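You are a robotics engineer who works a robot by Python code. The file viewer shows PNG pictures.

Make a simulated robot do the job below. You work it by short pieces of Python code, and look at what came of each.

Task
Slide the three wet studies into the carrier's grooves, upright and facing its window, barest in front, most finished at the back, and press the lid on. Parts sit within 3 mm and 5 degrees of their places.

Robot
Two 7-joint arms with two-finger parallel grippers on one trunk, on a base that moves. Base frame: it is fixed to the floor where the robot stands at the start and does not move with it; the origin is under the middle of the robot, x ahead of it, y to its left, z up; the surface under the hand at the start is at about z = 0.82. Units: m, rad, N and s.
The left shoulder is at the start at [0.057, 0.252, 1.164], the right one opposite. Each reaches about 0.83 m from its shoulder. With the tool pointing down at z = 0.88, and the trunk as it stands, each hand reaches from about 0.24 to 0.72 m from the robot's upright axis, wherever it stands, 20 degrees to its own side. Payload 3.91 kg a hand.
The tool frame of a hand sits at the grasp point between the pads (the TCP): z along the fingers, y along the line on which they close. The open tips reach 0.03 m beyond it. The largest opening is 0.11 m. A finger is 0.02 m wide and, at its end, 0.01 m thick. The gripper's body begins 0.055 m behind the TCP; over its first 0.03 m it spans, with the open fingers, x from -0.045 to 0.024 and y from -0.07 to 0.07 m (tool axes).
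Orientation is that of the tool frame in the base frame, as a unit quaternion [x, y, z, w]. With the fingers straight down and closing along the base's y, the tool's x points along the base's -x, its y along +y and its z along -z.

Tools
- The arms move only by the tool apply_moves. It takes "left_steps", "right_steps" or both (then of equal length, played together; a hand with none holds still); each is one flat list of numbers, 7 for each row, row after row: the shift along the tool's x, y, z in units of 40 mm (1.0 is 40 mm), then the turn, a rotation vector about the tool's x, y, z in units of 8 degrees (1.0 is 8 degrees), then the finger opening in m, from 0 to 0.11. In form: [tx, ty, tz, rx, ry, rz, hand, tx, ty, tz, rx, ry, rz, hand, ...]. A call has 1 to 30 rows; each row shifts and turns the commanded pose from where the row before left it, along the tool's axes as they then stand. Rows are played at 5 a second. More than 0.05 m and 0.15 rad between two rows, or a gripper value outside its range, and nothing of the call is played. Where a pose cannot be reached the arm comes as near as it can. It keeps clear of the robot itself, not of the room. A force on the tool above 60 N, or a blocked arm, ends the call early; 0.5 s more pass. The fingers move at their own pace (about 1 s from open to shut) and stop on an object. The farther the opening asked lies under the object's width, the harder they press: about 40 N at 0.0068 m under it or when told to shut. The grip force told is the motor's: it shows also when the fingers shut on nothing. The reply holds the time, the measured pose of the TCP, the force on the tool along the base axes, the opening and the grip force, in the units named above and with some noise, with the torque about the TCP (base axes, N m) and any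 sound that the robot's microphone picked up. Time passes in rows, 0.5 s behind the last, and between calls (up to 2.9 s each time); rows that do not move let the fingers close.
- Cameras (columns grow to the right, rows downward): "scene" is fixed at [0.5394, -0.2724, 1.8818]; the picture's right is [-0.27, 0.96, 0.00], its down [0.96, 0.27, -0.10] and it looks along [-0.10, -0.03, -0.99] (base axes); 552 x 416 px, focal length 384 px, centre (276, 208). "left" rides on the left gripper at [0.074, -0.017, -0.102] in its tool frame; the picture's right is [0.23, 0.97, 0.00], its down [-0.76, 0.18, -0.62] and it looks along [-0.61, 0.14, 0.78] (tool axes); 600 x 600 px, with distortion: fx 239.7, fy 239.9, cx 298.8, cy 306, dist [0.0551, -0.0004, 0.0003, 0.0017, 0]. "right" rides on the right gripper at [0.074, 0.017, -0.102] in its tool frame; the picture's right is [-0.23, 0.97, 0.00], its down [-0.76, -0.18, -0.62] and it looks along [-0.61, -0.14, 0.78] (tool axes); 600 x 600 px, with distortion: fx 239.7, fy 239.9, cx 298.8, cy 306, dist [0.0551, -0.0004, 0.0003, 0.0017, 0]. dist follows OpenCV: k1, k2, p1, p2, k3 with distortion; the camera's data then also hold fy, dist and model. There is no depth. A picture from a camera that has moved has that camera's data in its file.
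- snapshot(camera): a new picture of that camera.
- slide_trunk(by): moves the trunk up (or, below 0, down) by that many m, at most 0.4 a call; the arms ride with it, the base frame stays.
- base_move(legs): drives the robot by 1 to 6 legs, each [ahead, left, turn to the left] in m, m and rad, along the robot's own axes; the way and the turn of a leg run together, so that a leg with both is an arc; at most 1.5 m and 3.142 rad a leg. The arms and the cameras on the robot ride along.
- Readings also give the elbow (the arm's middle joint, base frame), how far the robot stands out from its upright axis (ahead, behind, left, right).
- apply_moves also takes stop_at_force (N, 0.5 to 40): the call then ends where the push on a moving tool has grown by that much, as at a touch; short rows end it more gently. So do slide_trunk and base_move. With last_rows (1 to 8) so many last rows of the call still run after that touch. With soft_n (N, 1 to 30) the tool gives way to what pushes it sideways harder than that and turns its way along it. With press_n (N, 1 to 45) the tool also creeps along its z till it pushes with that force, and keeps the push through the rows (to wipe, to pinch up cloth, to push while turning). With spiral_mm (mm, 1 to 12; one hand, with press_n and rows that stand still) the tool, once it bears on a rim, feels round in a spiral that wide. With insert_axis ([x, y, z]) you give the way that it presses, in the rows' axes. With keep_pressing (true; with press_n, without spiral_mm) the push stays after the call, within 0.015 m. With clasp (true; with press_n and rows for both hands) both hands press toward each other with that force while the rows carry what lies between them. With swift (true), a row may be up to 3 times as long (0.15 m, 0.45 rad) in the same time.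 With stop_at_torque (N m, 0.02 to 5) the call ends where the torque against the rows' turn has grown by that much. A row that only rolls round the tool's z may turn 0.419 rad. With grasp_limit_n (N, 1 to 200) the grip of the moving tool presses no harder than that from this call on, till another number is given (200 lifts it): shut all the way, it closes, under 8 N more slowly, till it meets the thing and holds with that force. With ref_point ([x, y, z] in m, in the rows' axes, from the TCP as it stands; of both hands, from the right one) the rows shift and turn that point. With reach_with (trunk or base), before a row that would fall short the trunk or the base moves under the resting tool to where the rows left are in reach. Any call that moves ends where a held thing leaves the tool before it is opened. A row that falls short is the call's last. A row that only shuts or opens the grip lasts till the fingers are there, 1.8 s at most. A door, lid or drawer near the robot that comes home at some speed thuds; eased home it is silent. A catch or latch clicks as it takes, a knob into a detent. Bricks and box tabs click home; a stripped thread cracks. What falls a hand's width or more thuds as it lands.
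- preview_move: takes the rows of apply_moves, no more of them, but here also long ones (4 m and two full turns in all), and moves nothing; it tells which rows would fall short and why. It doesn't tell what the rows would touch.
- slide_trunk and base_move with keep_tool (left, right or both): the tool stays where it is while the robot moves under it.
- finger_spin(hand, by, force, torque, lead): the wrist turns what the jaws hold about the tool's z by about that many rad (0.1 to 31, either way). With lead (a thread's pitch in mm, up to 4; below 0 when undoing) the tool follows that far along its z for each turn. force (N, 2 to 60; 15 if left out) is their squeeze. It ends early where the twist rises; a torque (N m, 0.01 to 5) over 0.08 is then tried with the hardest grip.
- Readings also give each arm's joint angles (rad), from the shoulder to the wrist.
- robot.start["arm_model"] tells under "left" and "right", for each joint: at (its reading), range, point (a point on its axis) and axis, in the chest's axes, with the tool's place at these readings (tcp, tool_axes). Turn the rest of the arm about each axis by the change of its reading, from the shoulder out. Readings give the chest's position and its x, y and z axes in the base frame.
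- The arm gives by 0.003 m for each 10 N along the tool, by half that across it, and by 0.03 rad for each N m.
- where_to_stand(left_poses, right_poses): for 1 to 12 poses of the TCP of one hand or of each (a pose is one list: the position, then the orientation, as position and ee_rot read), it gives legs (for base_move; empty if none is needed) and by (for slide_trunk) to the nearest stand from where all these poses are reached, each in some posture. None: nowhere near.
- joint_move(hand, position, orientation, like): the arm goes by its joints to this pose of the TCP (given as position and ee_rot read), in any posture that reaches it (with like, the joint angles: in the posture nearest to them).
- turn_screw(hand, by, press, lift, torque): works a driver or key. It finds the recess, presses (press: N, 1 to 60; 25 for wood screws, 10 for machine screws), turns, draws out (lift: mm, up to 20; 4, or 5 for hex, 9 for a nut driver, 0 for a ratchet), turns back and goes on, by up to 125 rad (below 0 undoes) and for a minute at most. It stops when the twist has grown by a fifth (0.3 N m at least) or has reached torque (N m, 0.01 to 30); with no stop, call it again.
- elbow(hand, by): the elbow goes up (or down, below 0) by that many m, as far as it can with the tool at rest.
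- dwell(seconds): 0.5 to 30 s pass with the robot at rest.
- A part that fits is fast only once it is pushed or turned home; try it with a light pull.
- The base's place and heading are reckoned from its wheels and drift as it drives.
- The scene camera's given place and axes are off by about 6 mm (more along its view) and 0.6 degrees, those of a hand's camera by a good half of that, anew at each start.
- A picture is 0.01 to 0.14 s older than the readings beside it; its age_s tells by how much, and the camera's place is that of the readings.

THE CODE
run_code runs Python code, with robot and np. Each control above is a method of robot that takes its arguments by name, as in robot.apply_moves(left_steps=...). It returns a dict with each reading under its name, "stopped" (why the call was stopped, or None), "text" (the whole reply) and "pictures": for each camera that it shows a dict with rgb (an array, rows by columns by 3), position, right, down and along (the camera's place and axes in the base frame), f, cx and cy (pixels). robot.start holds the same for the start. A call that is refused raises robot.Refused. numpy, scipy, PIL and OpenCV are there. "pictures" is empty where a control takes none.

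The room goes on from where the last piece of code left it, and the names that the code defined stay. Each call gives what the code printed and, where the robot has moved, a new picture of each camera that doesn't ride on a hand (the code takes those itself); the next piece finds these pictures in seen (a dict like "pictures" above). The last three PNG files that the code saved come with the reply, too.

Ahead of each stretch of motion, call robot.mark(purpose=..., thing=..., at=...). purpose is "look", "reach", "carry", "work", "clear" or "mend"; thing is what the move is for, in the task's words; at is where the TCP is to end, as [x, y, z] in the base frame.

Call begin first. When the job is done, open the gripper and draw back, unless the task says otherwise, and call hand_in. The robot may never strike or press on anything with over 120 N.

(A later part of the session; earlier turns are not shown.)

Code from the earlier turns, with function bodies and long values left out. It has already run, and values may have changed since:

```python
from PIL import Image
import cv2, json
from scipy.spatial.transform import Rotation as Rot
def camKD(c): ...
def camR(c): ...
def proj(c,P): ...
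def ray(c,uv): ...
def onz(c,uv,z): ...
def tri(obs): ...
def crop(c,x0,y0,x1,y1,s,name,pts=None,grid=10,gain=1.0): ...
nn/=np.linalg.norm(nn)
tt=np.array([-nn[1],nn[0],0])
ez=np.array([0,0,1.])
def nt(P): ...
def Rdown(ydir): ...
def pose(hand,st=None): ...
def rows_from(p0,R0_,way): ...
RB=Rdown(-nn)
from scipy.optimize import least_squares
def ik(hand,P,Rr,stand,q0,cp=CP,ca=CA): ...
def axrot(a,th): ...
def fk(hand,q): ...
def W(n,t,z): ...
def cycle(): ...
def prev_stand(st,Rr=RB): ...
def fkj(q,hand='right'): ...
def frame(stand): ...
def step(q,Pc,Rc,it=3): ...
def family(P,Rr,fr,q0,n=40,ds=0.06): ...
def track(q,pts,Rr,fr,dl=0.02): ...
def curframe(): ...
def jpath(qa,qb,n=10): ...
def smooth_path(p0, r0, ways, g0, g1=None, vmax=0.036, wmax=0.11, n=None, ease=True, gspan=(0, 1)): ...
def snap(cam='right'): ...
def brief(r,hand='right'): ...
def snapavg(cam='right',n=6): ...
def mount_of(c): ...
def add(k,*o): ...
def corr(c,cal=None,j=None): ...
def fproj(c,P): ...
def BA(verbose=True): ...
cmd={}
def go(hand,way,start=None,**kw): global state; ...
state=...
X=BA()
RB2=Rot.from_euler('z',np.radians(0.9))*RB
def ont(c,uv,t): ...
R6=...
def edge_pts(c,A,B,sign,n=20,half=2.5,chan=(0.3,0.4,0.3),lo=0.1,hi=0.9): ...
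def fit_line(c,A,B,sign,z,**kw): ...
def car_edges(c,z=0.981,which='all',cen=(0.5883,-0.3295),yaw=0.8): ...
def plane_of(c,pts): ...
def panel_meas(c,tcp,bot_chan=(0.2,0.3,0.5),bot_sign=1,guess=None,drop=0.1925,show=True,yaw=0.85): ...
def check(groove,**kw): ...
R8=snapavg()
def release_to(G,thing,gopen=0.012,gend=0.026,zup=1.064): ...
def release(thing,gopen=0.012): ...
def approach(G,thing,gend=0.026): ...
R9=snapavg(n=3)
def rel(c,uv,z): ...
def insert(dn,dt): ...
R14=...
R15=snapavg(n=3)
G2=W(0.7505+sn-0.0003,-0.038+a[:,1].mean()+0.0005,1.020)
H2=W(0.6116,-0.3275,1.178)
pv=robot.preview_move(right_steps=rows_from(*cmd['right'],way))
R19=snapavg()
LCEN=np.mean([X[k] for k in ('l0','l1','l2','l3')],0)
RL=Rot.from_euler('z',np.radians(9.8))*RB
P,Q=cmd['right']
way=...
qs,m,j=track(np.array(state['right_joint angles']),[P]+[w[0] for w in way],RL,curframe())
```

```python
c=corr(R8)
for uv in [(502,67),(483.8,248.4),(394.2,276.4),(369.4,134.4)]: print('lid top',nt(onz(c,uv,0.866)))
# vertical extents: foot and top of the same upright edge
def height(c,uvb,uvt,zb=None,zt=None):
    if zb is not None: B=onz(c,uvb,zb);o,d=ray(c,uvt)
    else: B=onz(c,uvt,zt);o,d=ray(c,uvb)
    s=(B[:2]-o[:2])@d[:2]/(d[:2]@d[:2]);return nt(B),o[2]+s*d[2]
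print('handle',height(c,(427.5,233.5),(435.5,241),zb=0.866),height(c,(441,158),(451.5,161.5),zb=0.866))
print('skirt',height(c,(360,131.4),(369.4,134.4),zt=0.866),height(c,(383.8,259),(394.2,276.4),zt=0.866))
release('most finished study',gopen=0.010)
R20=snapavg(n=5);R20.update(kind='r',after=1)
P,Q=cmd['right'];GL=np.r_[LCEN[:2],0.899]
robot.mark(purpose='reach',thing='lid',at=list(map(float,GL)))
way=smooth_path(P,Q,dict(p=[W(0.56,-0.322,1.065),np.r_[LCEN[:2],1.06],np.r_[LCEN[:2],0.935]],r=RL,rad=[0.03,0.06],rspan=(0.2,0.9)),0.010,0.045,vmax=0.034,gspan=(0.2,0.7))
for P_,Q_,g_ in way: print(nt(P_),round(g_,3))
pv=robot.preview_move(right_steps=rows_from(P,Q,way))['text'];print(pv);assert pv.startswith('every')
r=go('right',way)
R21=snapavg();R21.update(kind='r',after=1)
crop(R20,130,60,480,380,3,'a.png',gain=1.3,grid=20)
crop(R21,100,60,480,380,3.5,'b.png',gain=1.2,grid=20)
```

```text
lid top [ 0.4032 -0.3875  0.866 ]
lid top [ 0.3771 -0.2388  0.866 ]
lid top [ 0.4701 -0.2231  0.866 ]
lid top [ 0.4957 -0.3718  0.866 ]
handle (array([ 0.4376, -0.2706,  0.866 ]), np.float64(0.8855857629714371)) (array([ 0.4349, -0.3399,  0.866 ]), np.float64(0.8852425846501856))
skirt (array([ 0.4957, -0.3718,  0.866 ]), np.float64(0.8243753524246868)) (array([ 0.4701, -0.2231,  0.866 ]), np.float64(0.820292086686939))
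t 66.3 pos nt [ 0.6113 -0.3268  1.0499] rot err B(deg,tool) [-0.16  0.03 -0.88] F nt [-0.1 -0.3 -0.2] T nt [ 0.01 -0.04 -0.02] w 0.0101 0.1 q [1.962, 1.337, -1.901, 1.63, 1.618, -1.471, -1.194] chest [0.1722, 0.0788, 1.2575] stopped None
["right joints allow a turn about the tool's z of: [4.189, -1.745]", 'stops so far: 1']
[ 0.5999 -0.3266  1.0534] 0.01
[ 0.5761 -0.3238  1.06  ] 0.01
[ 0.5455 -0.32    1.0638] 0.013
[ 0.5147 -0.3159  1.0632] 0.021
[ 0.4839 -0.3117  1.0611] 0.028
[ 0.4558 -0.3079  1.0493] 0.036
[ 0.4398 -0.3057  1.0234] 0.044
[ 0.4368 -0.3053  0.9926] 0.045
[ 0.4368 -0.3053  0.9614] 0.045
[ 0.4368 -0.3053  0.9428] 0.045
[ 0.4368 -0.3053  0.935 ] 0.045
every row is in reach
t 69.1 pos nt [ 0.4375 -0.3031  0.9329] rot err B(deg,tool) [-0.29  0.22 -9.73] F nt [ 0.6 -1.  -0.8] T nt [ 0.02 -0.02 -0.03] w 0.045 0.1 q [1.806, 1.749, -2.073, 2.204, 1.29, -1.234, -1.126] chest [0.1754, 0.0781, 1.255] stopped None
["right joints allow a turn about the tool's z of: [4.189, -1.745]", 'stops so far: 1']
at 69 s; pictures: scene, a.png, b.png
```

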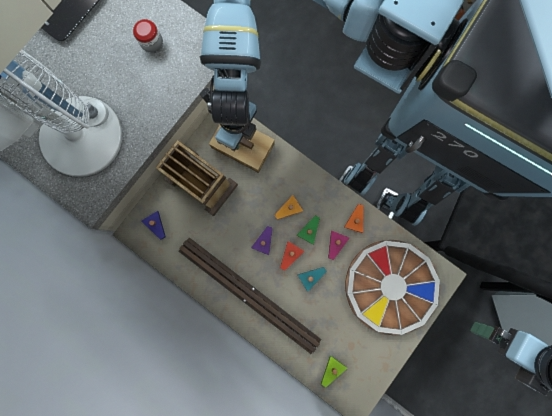

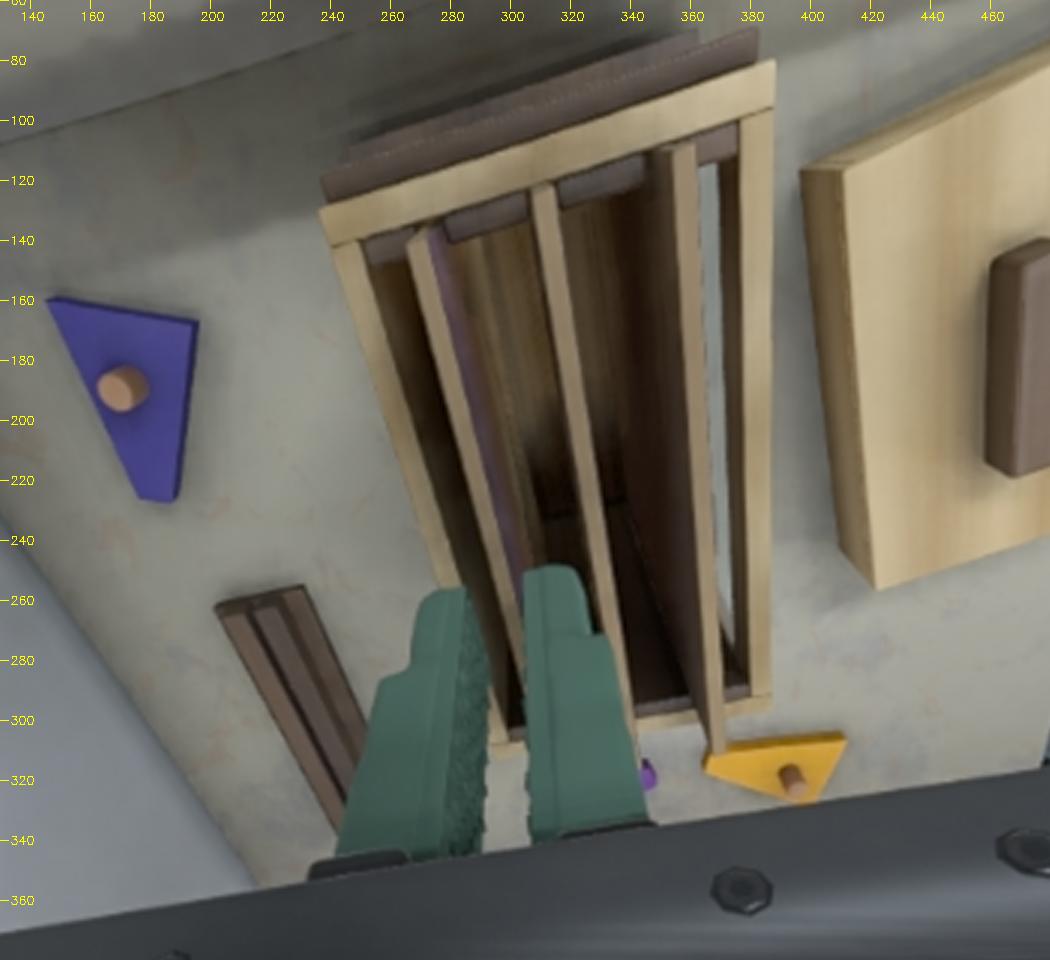

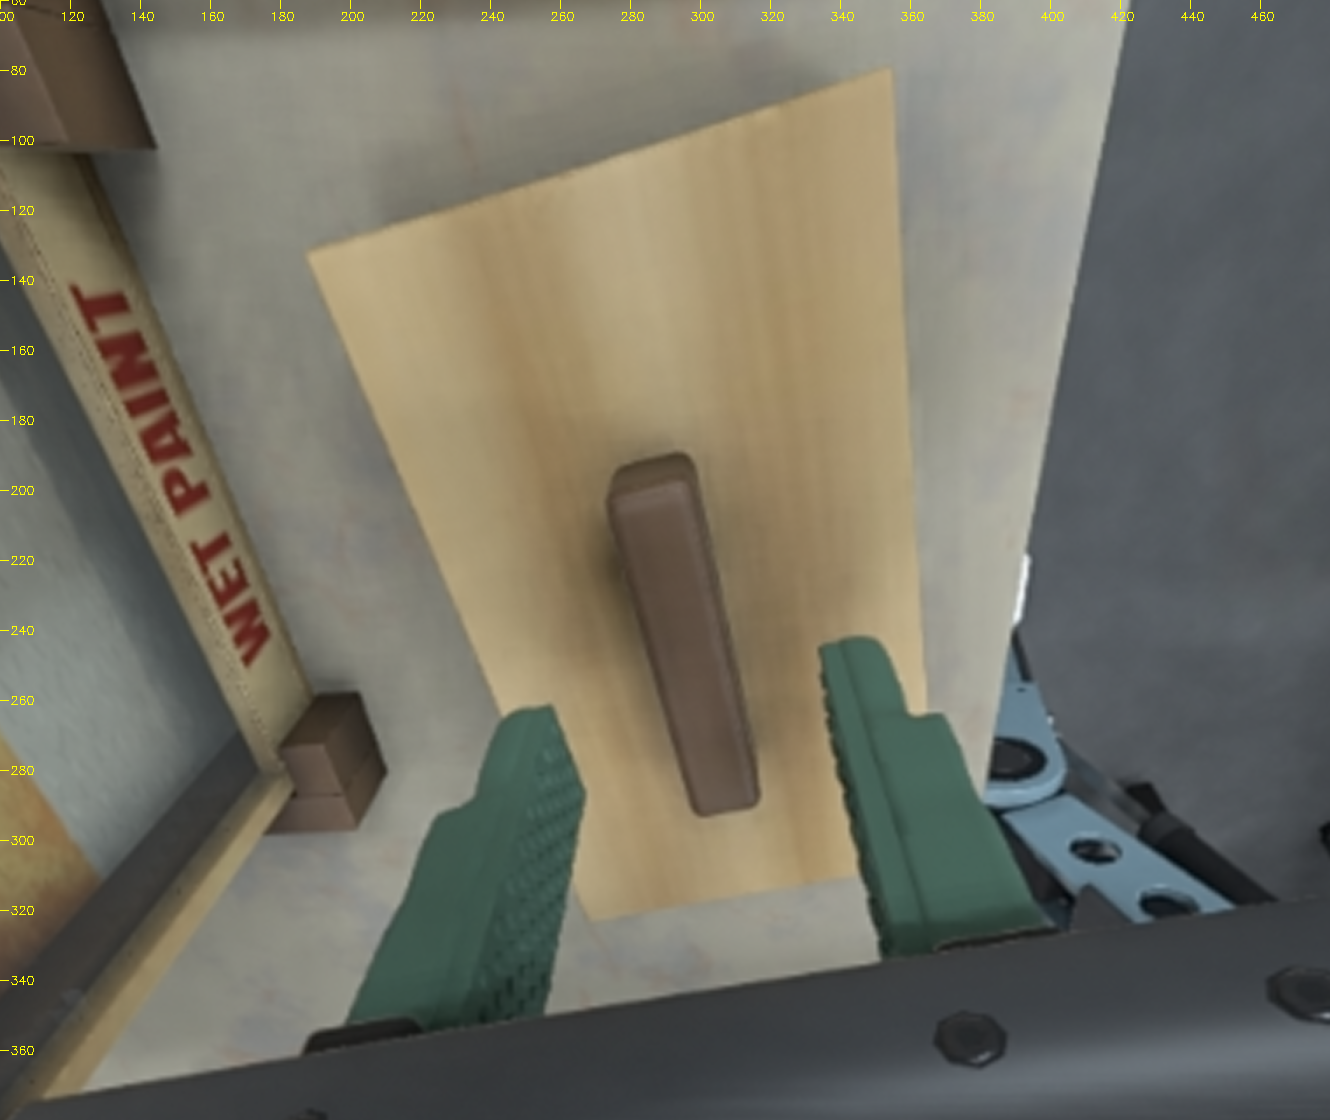

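```python
def lid_edges(c,cen,yaw,z,verbose=True,vis=dict(front=(-0.07,0.0),back=(-0.07,0.01),right=(-0.04,0.04),left=(-0.035,0.015))):
    a=np.radians(yaw);u=np.cos(a)*nn+np.sin(a)*tt;v=np.cross(ez,u);C0=W(cen[0],cen[1],z);out={};pts=[]
    segs=dict(front=(C0-u*0.0471+v*vis['front'][0],C0-u*0.0471+v*vis['front'][1],1,u),back=(C0+u*0.0471+v*vis['back'][0],C0+u*0.0471+v*vis['back'][1],-1,u),
              right=(C0-v*0.0754+u*vis['right'][0],C0-v*0.0754+u*vis['right'][1],-1,v))
    if 'left' in vis: segs['left']=(C0+v*0.0754+u*vis['left'][0],C0+v*0.0754+u*vis['left'][1],1,v)
    for k,(A,B,sg,ax) in segs.items():
        e=edge_pts(c,A,B,sg,n=24,half=4,chan=(1,0,-1),lo=0,hi=1);pts+=[p for p,_ in e]
        P=np.array([onz(c,uv,z)-C0 for uv,_ in e]);al=v if ax is u else u;x=P@al;y=P@ax;ok=np.ones(len(x),bool)
        for _ in range(3):
            co=np.polyfit(x[ok],y[ok],1);rs=y-np.polyval(co,x);ok=np.abs(rs)<max(3.7*np.median(np.abs(rs)),5e-5)
        out[k]=(co[1],yaw+np.degrees(co[0])*(-1 if ax is u else 1),rs[ok].std())
        if verbose: print(k,f'{co[1]:.4f} yaw {out[k][1]:.2f} sd {out[k][2]*1000:.2f}')
    return out,pts,C0,u,v
c=corr(R21)
eo,pts,C0,u,v=lid_edges(c,nt(LCEN)[:2],9.8,0.866)
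cen=C0+u*(eo['front'][0]+eo['back'][0])/2+v*(eo['right'][0]+eo['left'][0])/2
tcp=R21['position']-Rot.from_quat(R21['tq']).as_matrix()@np.array([0.0745,0.017,-0.1018])
print('centre',nt(cen),'tcp',nt(tcp),'rel',nt(cen-tcp),'size',eo['back'][0]-eo['front'][0],eo['left'][0]-eo['right'][0])
crop(c,160,60,400,340,4,'a.png',pts=pts)
```

```text
front -0.0470 yaw 9.78 sd 0.05
back 0.0476 yaw 9.72 sd 0.05
right -0.0760 yaw 9.81 sd 0.04
left 0.0748 yaw 9.72 sd 0.10
centre [ 0.4372 -0.3058  0.866 ] tcp [ 0.4359 -0.3038  0.934 ] rel [ 0.0013 -0.002  -0.068 ] size 0.09457839989510107 0.15074303593349148
at 69 s; pictures: a.png
```

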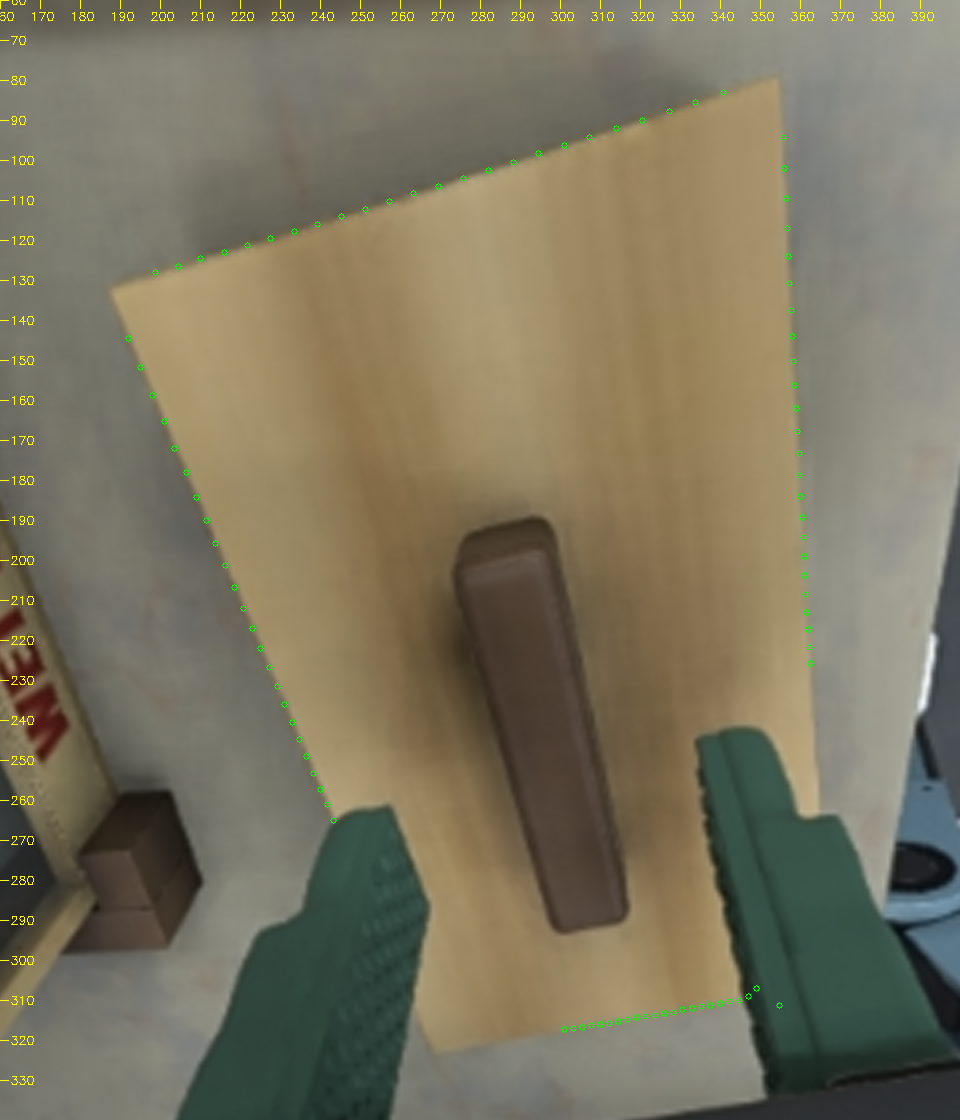

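```python
GL=W(0.4372,-0.306,0.8995)
way=smooth_path(*cmd['right'],dict(p=[GL]),0.045,0.032,n=4)+[(GL,RL,0.0)]
r=go('right',way)
R22=snapavg();R22.update(kind='r',after=1)
c=corr(R22)
eo,pts,C0,u,v=lid_edges(c,(0.4372,-0.3058),9.8,0.866,vis=dict(front=(-0.07,0.02),back=(-0.07,0.02),right=(-0.04,0.04)))
tcp=R22['position']-Rot.from_quat(R22['tq']).as_matrix()@np.array([0.0745,0.017,-0.1018]);print(nt(tcp))
crop(c,140,40,420,360,3.5,'a.png',pts=pts)
```

```text
t 70.9 pos nt [ 0.4369 -0.3043  0.8981] rot err B(deg,tool) [-0.32  0.06 -9.73] F nt [-0.3 -0.4  0.1] T nt [0.04 0.04 0.02] w 0.0149 40.5 q [1.74, 1.688, -2.136, 2.147, 1.237, -1.11, -1.094] chest [0.1755, 0.078, 1.255] stopped None
["right joints allow a turn about the tool's z of: [4.014, -1.92]", 'stops so far: 1']
front -0.0482 yaw 9.64 sd 0.05
back 0.0476 yaw 9.60 sd 0.05
right -0.0757 yaw 9.67 sd 0.03
[ 0.4358 -0.3046  0.9006]
at 71 s; pictures: scene, a.png
```

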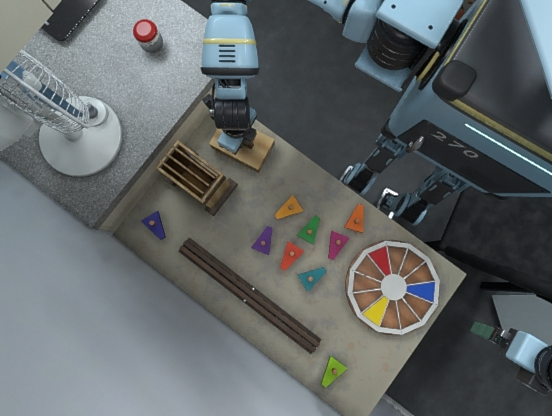

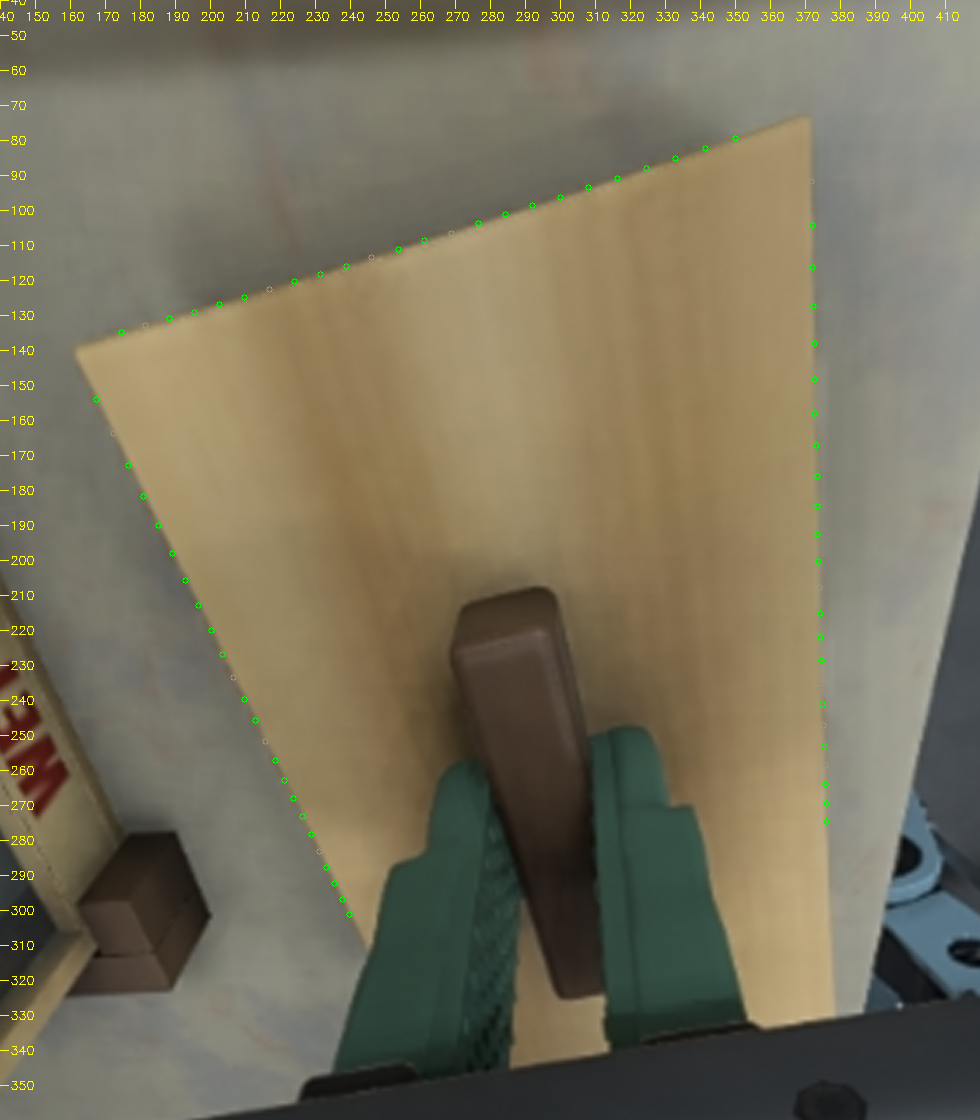

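```python
HL=W(0.589,-0.3285,1.068)
robot.mark(purpose='carry',thing='lid',at=list(map(float,W(0.589,-0.3285,1.045))))
P,Q=cmd['right']
way=smooth_path(P,Q,dict(p=[np.r_[P[:2],1.105],np.r_[HL[:2],1.105],HL],r=RB2,rad=[0.06,0.018],rspan=(0.1,0.75)),0.0,vmax=0.03)
way+=[way[-1]]
for P_,Q_,g_ in way: print(nt(P_))
pv=robot.preview_move(right_steps=rows_from(P,Q,way))['text'];print(pv)
```

```text
[ 0.4372 -0.306   0.9107]
[ 0.4372 -0.306   0.9332]
[ 0.4372 -0.306   0.9613]
[ 0.4372 -0.306   0.9894]
[ 0.4372 -0.306   1.0174]
[ 0.4372 -0.306   1.0455]
[ 0.4416 -0.3066  1.0731]
[ 0.4583 -0.3091  1.095 ]
[ 0.4842 -0.313   1.1042]
[ 0.5119 -0.3171  1.105 ]
[ 0.5397 -0.3212  1.105 ]
[ 0.5675 -0.3253  1.105 ]
[ 0.5886 -0.3284  1.0918]
[ 0.589  -0.3285  1.075 ]
[ 0.589  -0.3285  1.068 ]
[ 0.589  -0.3285  1.068 ]
every row is in reach
at 71 s; pictures: scene
```

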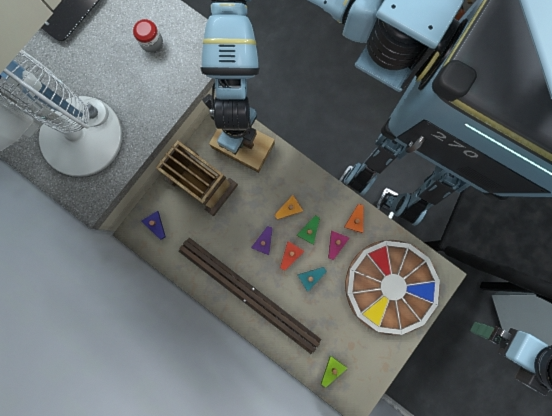

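```python
r=go('right',way)
R23=snapavg(n=8);R23.update(kind='r',after=1)
Image.fromarray(R23['rgb'].astype(np.uint8)).resize((1200,1200),Image.LANCZOS).save('a.png')
crop(R23,150,50,400,160,6,'b.png',gain=1.6)
crop(R15,150,50,400,160,6,'c.png',gain=1.6)
```

```text
t 74.5 pos nt [ 0.5888 -0.3283  1.0663] rot err B(deg,tool) [-0.16  0.03 -0.72] F nt [ 1.2  0.3 -1.5] T nt [0.   0.02 0.03] w 0.0149 39.8 q [1.95, 1.412, -1.812, 1.724, 1.6, -1.546, -1.166] chest [0.1731, 0.0787, 1.2569] stopped None
["right joints allow a turn about the tool's z of: [4.014, -1.745]", 'stops so far: 1']
at 75 s; pictures: scene, a.png, b.png, c.png
```

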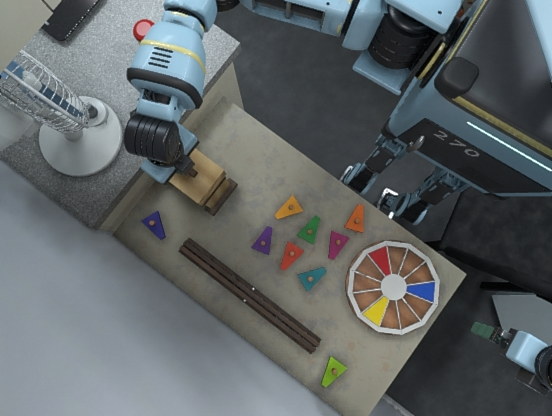

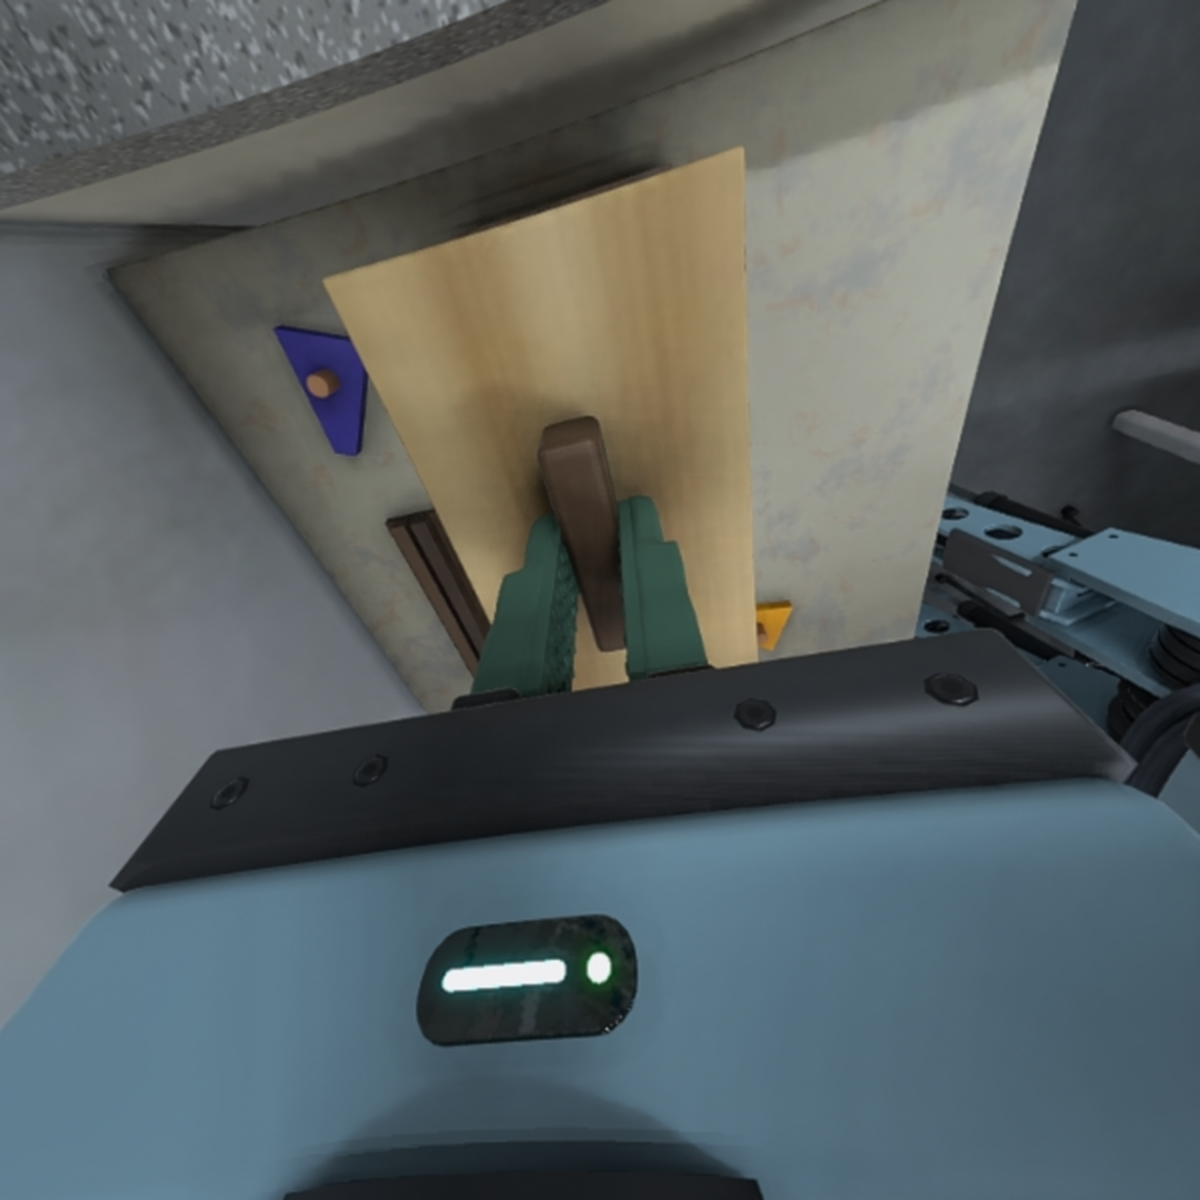

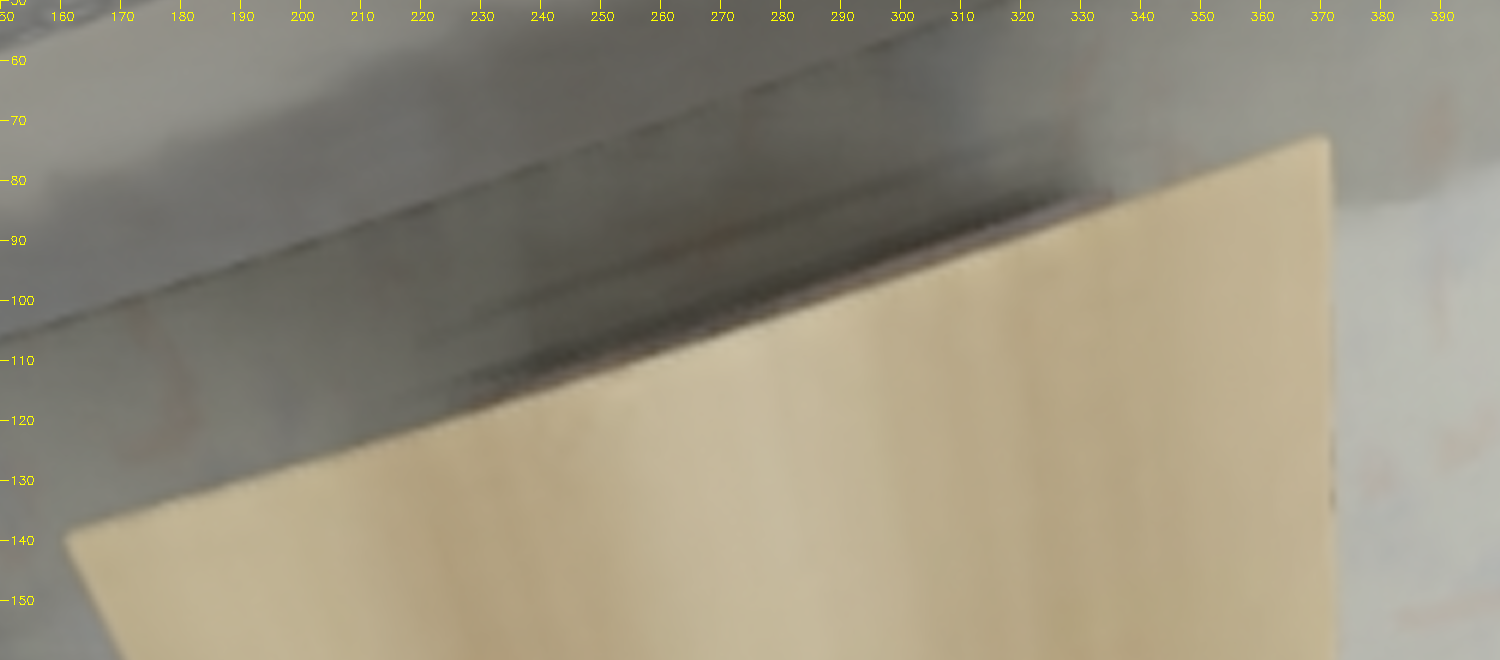

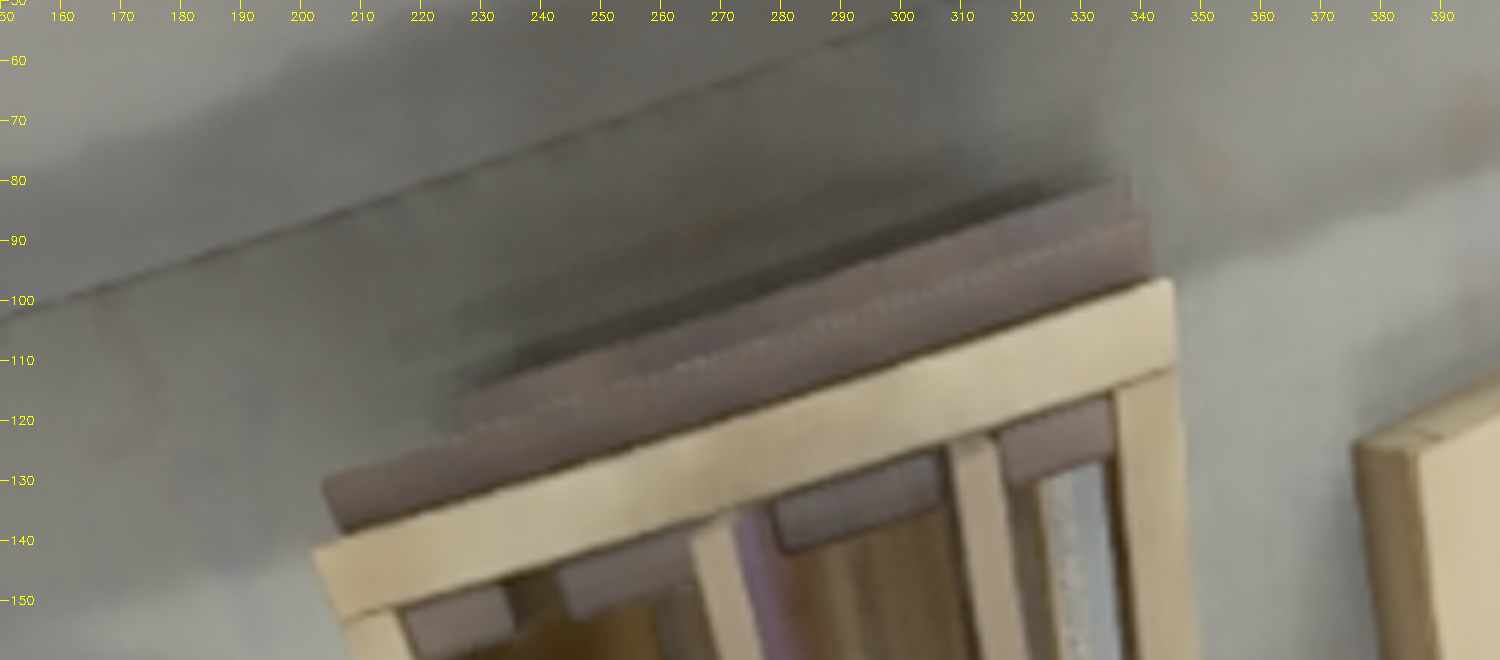

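```python
import io,contextlib
def hp(im,s=4):
    im=np.asarray(im,np.float32);g=np.log(im+10);return cv2.GaussianBlur(g,(0,0),0.7)-cv2.GaussianBlur(g,(0,0),s)
def match(ca,cb,P,h=9,srch=5):
    """patch of ca around 3D point P (level plane) located in cb; returns pixel in cb and score"""
    A=ca.setdefault('_hp',hp(ca['rgb']));B=cb.setdefault('_hp',hp(cb['rgb']))
    pb=fproj(cb,P)[0];c0=np.round(pb).astype(int)
    if min(c0)<h+srch+1 or max(c0)>598-h-srch: return None
    cor=np.array([[-h,-h],[h,-h],[h,h],[-h,h]],float)
    src=fproj(ca,np.array([onz(cb,tuple(c0+d),P[2]) for d in cor]))
    Hm=cv2.getPerspectiveTransform((cor+h).astype(np.float32),src.astype(np.float32))
    T=cv2.warpPerspective(A,Hm,(2*h+1,2*h+1),flags=cv2.INTER_CUBIC|cv2.WARP_INVERSE_MAP)
    Sr=B[c0[1]-h-srch:c0[1]+h+srch+1,c0[0]-h-srch:c0[0]+h+srch+1]
    m=cv2.matchTemplate(np.ascontiguousarray(Sr),T,cv2.TM_CCOEFF_NORMED);y,x=np.unravel_index(m.argmax(),m.shape)
    if not(0<x<2*srch and 0<y<2*srch): return None
    w=m[y-1:y+2,x-1:x+2];g=np.array([w[1,2]-w[1,0],w[2,1]-w[0,1]])/2
    Hh=-np.array([[w[1,2]+w[1,0]-2*w[1,1],(w[2,2]+w[0,0]-w[0,2]-w[2,0])/4],[(w[2,2]+w[0,0]-w[0,2]-w[2,0])/4,w[2,1]+w[0,1]-2*w[1,1]]])
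    if np.linalg.eigvalsh(Hh)[0]<=0: return None
    d=np.linalg.solve(Hh,g)
    if np.abs(d).max()>1: return None
    return pb+np.array([x-srch,y-srch])+d,m.max(),Hh
def register(ref,cur,zc=0.92,show=None):
    ca,cb=corr(ref),corr(cur);c15=corr(R23)
    feats=[((139,164),0.828),((160,191),0.84),((170,226),0.828),((178,227),0.828),((195,260),0.83),((203,259),0.84),((395,301),0.828),((386,324),0.828),((55,135),0.82)]
    feats+=[((x,y),0.82) for x in range(60,520,16) for y in range(20,320,16)]
    feats+=[((x,y),zc) for x in range(16,200,14) for y in range(16,80,14) if y<82-x*0.36-12]
    M=[]
    for uv,z in feats:
        P=onz(c15,uv,z);n_,t_,_=nt(P)
        if z==0.82 and uv!=(55,135):
            if not(0.345<n_<0.85 and -0.44<t_<-0.15): continue
            if 150<uv[0]<386 and uv[1]>40: continue
        m=match(ca,cb,P)
        if m and m[1]>0.75: M.append((P,)+m)
    def f(x):
        cc=corr(cur,None,x);out=[]
        for P,uv,s,Hh in M:
            w,V=np.linalg.eigh(Hh);Lw=(V*np.sqrt(np.minimum(w,0.15)/max(1-s,0.03))).T
            out.append(Lw@(fproj(cc,P)[0]-uv)/0.25)
        return np.r_[np.concatenate(out),x[:3]/0.002,x[3:]/0.003]
    s=least_squares(f,np.zeros(6),loss='soft_l1',x_scale=0.001)
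    cc=corr(cur,None,s.x)
    if show: crop(cc,0,0,600,360,2.5,show,pts=[m[1] for m in M],grid=50)
    print('matches',len(M),'rms',np.sqrt(np.mean(s.fun**2)).round(2),'delta',s.x)
    return ca,cc
def lid_offset(cur,refs,show=None):
    res=[]
    for ref in refs:
        ca,cc=register(ref,cur,show=show)
        with contextlib.redirect_stdout(io.StringIO()): e=car_edges(ca)
        cn=np.median([e['front_out'][0]+0.0420,e['front_in'][0]+0.0360,e['back_in'][0]-0.0360,e['back_out'][0]-0.0420]);ct=np.median([e['right_out'][0]+0.0701,e['right_in'][0]+0.06425]);cy=np.median([e[k][1] for k in ('front_out','front_in','back_in','back_out','right_out')])
        z=cc['position'][2]-0.1018-0.033
        eo,pts,C0,u,v=lid_edges(cc,(cur['tp']@nn+0.0005,cur['tp']@tt-0.0015),0.8,z,verbose=False,vis=dict(front=(-0.07,0.02),back=(-0.07,0.02),right=(-0.04,0.04)))
        cen=nt(C0+u*(eo['front'][0]+eo['back'][0])/2+v*(eo['right'][0]+0.0754));ly=np.median([eo[k][1] for k in eo])
        print(f"carrier {cn:.4f} {ct:.4f} yaw {cy:.2f} | lid {cen[0]:.4f} {cen[1]:.4f} z {z:.4f} yaw {ly:.2f} w {eo['back'][0]-eo['front'][0]:.4f} | need {1000*(cn-cen[0]):.2f} {1000*(ct-cen[1]):.2f} {cy-ly:.2f}")
        res.append((cn-cen[0],ct-cen[1],cy-ly))
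    return np.array(res)
res=lid_offset(R23,[R9,R20,R14,R15],show='a.png');print(np.median(res,0))
```

```text
matches 74 rms 2.82 delta [ 0.0026  0.0006 -0.0002 -0.0017  0.0018  0.0011]
carrier 0.5886 -0.3292 yaw 0.90 | lid 0.5871 -0.3288 z 1.0354 yaw 1.11 w 0.0938 | need 1.50 -0.42 -0.22
matches 72 rms 2.44 delta [-0.0014  0.002  -0.0001 -0.0016 -0.0004 -0.0014]
carrier 0.5893 -0.3293 yaw 0.66 | lid 0.5905 -0.3287 z 1.0362 yaw 0.56 w 0.0939 | need -1.26 -0.60 0.10
matches 61 rms 2.59 delta [-0.0005  0.0007  0.0008 -0.0024 -0.0006  0.0002]
carrier 0.5892 -0.3295 yaw 0.78 | lid 0.5895 -0.3288 z 1.0348 yaw 0.63 w 0.0939 | need -0.30 -0.76 0.15
matches 89 rms 2.25 delta [ 0.0009  0.0012 -0.0003 -0.0018  0.0016  0.    ]
carrier 0.5892 -0.3296 yaw 0.81 | lid 0.5885 -0.3288 z 1.0359 yaw 0.55 w 0.0939 | need 0.70 -0.87 0.26
[ 0.0002 -0.0007  0.1276]
at 75 s; pictures: a.png
```

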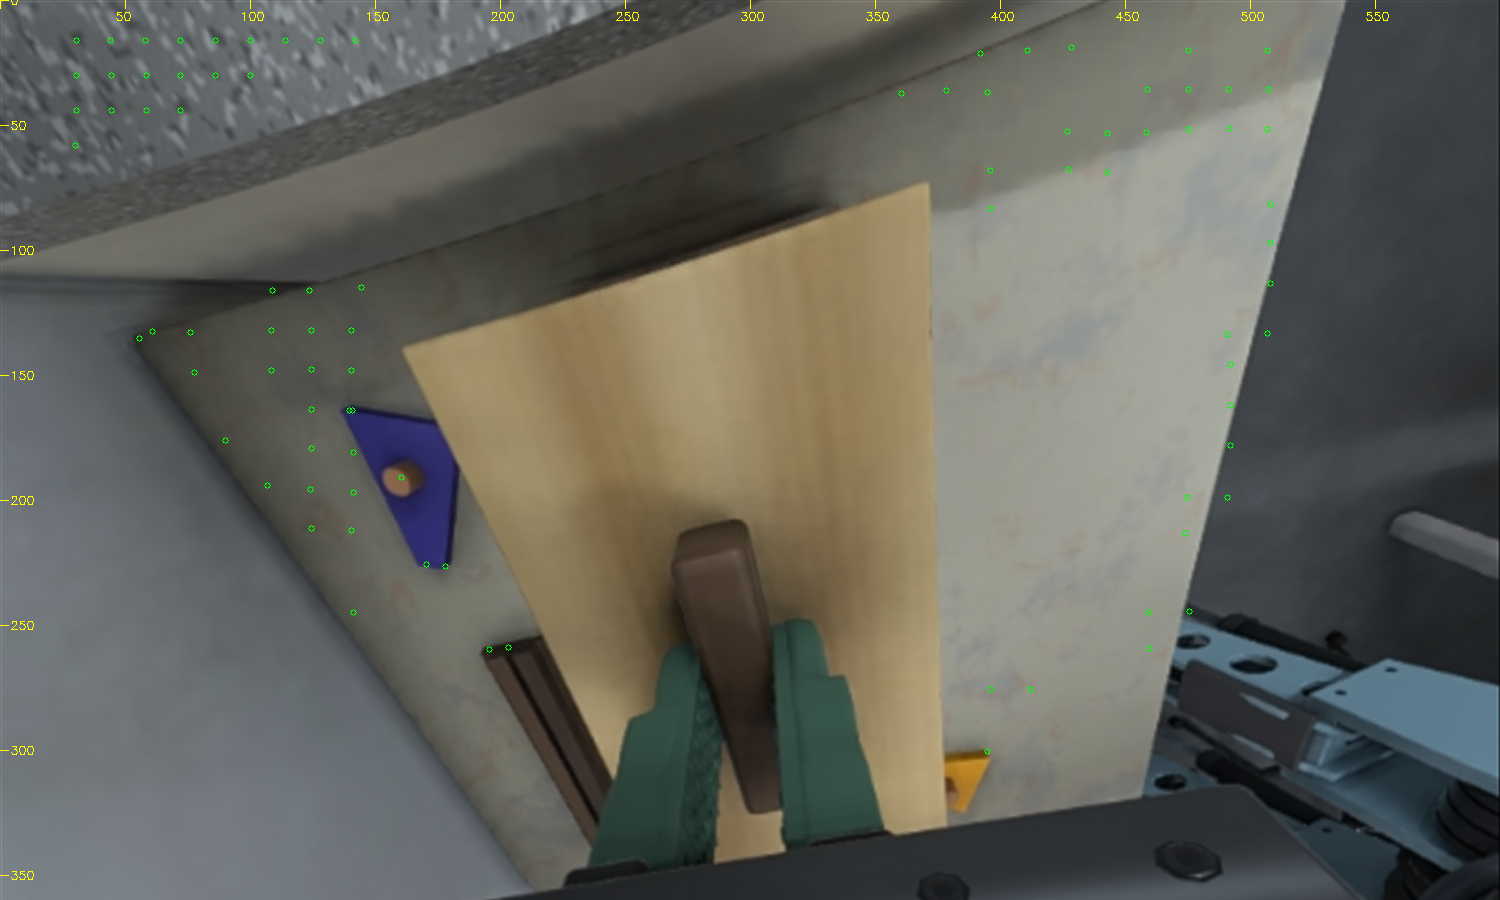

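```python
_reg=register
for zc in (0.89,0.90,0.91):
    print('zc',zc)
    register=lambda ref,cur,show=None,zc=zc:_reg(ref,cur,zc=zc,show=show)
    res=lid_offset(R23,[R9,R20,R14,R15])
```

```text
zc 0.89
matches 76 rms 3.62 delta [-0.0036  0.0034 -0.0003 -0.0073 -0.0061 -0.0067]
carrier 0.5886 -0.3292 yaw 0.90 | lid 0.5912 -0.3287 z 1.0372 yaw 0.47 w 0.0940 | need -2.60 -0.53 0.42
matches 73 rms 2.5 delta [ 0.0008 -0.0006 -0.0014  0.0058  0.0033  0.0009]
carrier 0.5893 -0.3293 yaw 0.66 | lid 0.5887 -0.3297 z 1.0356 yaw 0.55 w 0.0944 | need 0.60 0.37 0.11
matches 62 rms 2.89 delta [-0.001   0.0008  0.0007 -0.0023 -0.0013 -0.0003]
carrier 0.5892 -0.3295 yaw 0.78 | lid 0.5898 -0.3288 z 1.0348 yaw 0.64 w 0.0939 | need -0.59 -0.72 0.15
matches 88 rms 2.66 delta [-0.0004  0.0018 -0.0009 -0.0021  0.0007 -0.0016]
carrier 0.5892 -0.3296 yaw 0.81 | lid 0.5895 -0.3289 z 1.0367 yaw 0.50 w 0.0939 | need -0.29 -0.77 0.31
zc 0.9
matches 76 rms 2.69 delta [-0.0018  0.002  -0.0005 -0.0039 -0.0042 -0.0045]
carrier 0.5886 -0.3292 yaw 0.90 | lid 0.5900 -0.3288 z 1.0365 yaw 0.55 w 0.0938 | need -1.43 -0.38 0.35
matches 72 rms 2.44 delta [ 0.0001  0.0004 -0.0009  0.0032  0.0021  0.0001]
carrier 0.5893 -0.3293 yaw 0.66 | lid 0.5893 -0.3292 z 1.0358 yaw 0.56 w 0.0942 | need -0.03 -0.13 0.10
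matches 63 rms 2.62 delta [-0.0012  0.0008  0.0006 -0.0022 -0.0017 -0.0006]
carrier 0.5892 -0.3295 yaw 0.78 | lid 0.5900 -0.3288 z 1.0349 yaw 0.64 w 0.0939 | need -0.76 -0.69 0.15
matches 89 rms 2.31 delta [-0.0002  0.0014 -0.0008 -0.0012  0.0006 -0.0013]
carrier 0.5892 -0.3296 yaw 0.81 | lid 0.5892 -0.3289 z 1.0364 yaw 0.53 w 0.0939 | need -0.06 -0.73 0.28
zc 0.91
matches 75 rms 2.43 delta [ 0.0002  0.001  -0.0004 -0.002  -0.0015 -0.0019]
carrier 0.5886 -0.3292 yaw 0.90 | lid 0.5885 -0.3289 z 1.0358 yaw 0.57 w 0.0939 | need 0.15 -0.33 0.32
matches 72 rms 2.41 delta [-0.0008  0.0012 -0.0005  0.0007  0.0007 -0.0007]
carrier 0.5893 -0.3293 yaw 0.66 | lid 0.5900 -0.3288 z 1.0360 yaw 0.58 w 0.0941 | need -0.69 -0.49 0.07
matches 62 rms 2.35 delta [-0.0005  0.0006  0.0007 -0.0019 -0.0006  0.0002]
carrier 0.5892 -0.3295 yaw 0.78 | lid 0.5895 -0.3288 z 1.0347 yaw 0.63 w 0.0939 | need -0.27 -0.71 0.15
matches 89 rms 2.17 delta [ 0.0001  0.0012 -0.0006 -0.001   0.0007 -0.0009]
carrier 0.5892 -0.3296 yaw 0.81 | lid 0.5890 -0.3289 z 1.0361 yaw 0.54 w 0.0940 | need 0.20 -0.75 0.26
at 75 s; pictures: none, as the robot has not moved
```

```python
register=lambda ref,cur,show=None:_reg(ref,cur,zc=0.907,show=show)
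RB3=Rot.from_euler('z',np.radians(0.15))*RB2
P0=cmd['right'][0]+W(-0.0002,-0.0006,0)
zs=[1.065,1.062,1.0595,1.057,1.0545,1.052,1.0495,1.047,1.0445,1.042]
r=go('right',[(np.r_[P0[:2],z],RB3,0.0) for z in zs],stop_at_force=5)
if r['stopped']: cmd['right']=(np.r_[P0[:2],r['right_position'][2]],RB3)
R24=snapavg(n=6);R24.update(kind='r',after=1)
res=lid_offset(R24,[R14,R15])
crop(R24,100,40,460,360,3,'a.png',gain=1.3,grid=20)
```

```text
t 77.0 pos nt [ 0.5895 -0.3267  1.0487] rot err B(deg,tool) [-0.16  0.03 -0.81] F nt [ 1.2 -1.   0.4] T nt [ 0.01 -0.01  0.06] w 0.0149 39.9 q [1.909, 1.412, -1.82, 1.723, 1.587, -1.497, -1.168] chest [0.1733, 0.0787, 1.2568] stopped stopped in row 10 (right hand): the force on the tool changed by as much as was asked; the commanded pose now lies on the row's line, as far along as the tool got
["right joints allow a turn about the tool's z of: [4.014, -1.745]", 'stops so far: 1', "stopped in row 10 (right hand): the force on the tool changed by as much as was asked; the commanded pose now lies on the row's line, as far along as the tool got"]
matches 66 rms 2.91 delta [-0.0019  0.0003  0.0019 -0.0005 -0.0006  0.0006]
carrier 0.5892 -0.3295 yaw 0.78 | lid 0.5895 -0.3293 z 1.0160 yaw 0.79 w 0.0938 | need -0.31 -0.26 -0.01
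matches 78 rms 1.87 delta [-0.0007  0.0007  0.0006  0.0011  0.0017 -0.    ]
carrier 0.5892 -0.3296 yaw 0.81 | lid 0.5887 -0.3293 z 1.0173 yaw 0.73 w 0.0939 | need 0.45 -0.34 0.08
at 77 s; pictures: scene, a.png
```

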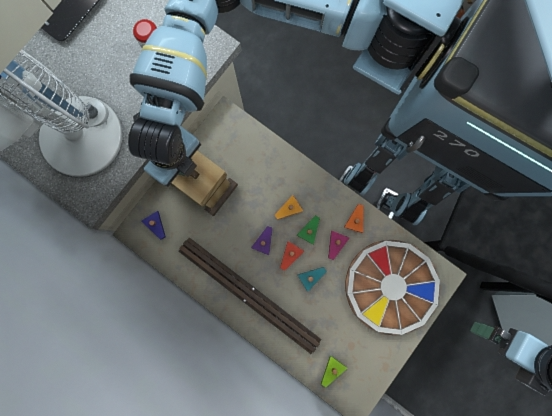

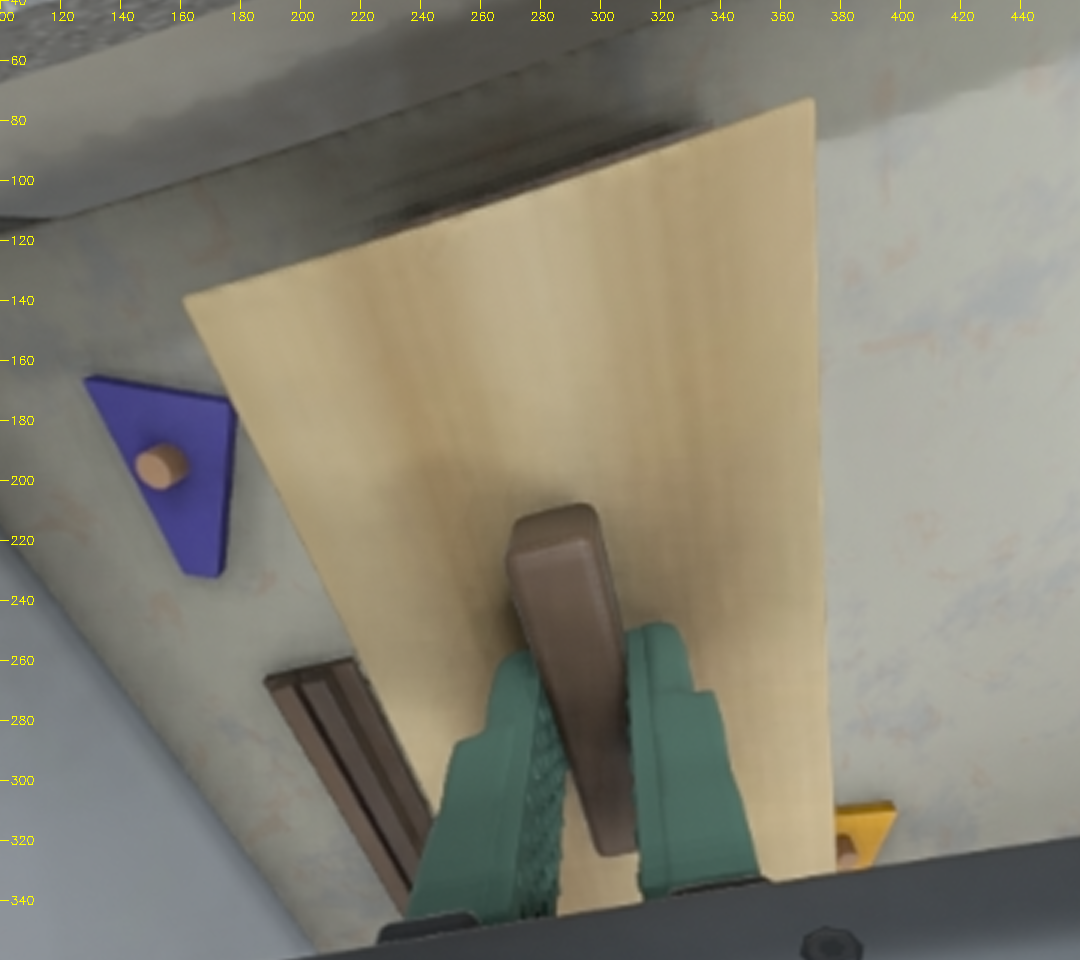

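```python
print('ledge',nt(tri([(corr(R15),(203.5,130)),(corr(R20),(237,118)),(corr(R9),(171.7,137))])[0]),nt(tri([(corr(R15),(340.5,86)),(corr(R20),(382.5,69.3)),(corr(R9),(303.5,95.3))])[0]))
print('rim',nt(tri([(corr(R15),(202,141.5)),(corr(R20),(236,129.3)),(corr(R9),(169,148.7))])[0]))
robot.mark(purpose='work',thing='lid',at=list(map(float,np.r_[P0[:2],1.043])))
P,Q=cmd['right']
r=go('right',[(P,Q,0.0)]*8,press_n=30)
print(r['text'])
R25=snapavg(n=6);R25.update(kind='r',after=1)
res=lid_offset(R25,[R14,R15])
```

```text
ledge [ 0.6342 -0.4036  0.9636] [ 0.5483 -0.4049  0.9642]
rim [ 0.6346 -0.3986  0.9737]
t 78.7 pos nt [ 0.5895 -0.3265  1.0486] rot err B(deg,tool) [ 0.22  0.29 -0.65] F nt [-1.5 -5.8 28.7] T nt [-0.03  0.16  0.02] w 0.0149 40.5 q [1.899, 1.408, -1.815, 1.717, 1.581, -1.492, -1.168] chest [0.1717, 0.0808, 1.2568] stopped None
["right joints allow a turn about the tool's z of: [4.014, -1.745]", 'heard: snap', 'stops so far: 1']
clock: 78.7
left_position: [0.5957, 0.1868, 1.1686]
left_ee_rot: [0.131, 0.991, -0.001, 0.002]
left_force: [0.8, -0.1, -0.5]
left_mean force: [-0.06, 0.12, -0.08]
left_wrist_torque: [0.01, -0.01, 0.0]
left_gripper_width: 0.1102
left_gripper_force: 0.0
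left_joint angles: [1.862, 0.862, -1.391, 2.068, 1.785, -1.775, 1.237]
left_elbow: [0.5451, 0.4823, 1.2918]
right_position: [0.4303, -0.5186, 1.0486]
right_ee_rot: [-0.569, 0.823, -0.003, -0.001]
right_force: [-3.5, -4.9, 28.7]
right_mean force: [-3.06, -4.62, 24.03]
right_wrist_torque: [0.03, 0.16, 0.02]
right_gripper_width: 0.0149
right_gripper_force: 40.5
right_joint angles: [1.899, 1.408, -1.815, 1.717, 1.581, -1.492, -1.168]
right_elbow: [0.1233, -0.5008, 1.259]
right joints allow a turn about the tool's z of: [4.014, -1.745]
trunk travel left (down, up): [-0.506, 0.008]
robot x, y, heading: [0.1851, 0.0763, -0.264]
stands out: [0.45, 0.28, 0.555, 0.637]
chest position: [0.1717, 0.0808, 1.2568]
chest axes: [[0.9542, -0.2558, -0.1554], [0.2588, 0.9659, -0.0009], [0.1503, -0.0393, 0.9879]]
heard: snap
stops so far: 1
matches 56 rms 3.14 delta [-0.0008  0.0014  0.0015  0.0007 -0.0003  0.0001]
carrier 0.5892 -0.3295 yaw 0.78 | lid 0.5893 -0.3291 z 1.0159 yaw 0.77 w 0.0939 | need -0.06 -0.43 0.02
matches 67 rms 2.4 delta [-0.0002  0.002   0.0003  0.0017  0.0009 -0.001 ]
carrier 0.5892 -0.3296 yaw 0.81 | lid 0.5888 -0.3291 z 1.0172 yaw 0.73 w 0.0939 | need 0.40 -0.52 0.08
at 79 s; pictures: scene
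```

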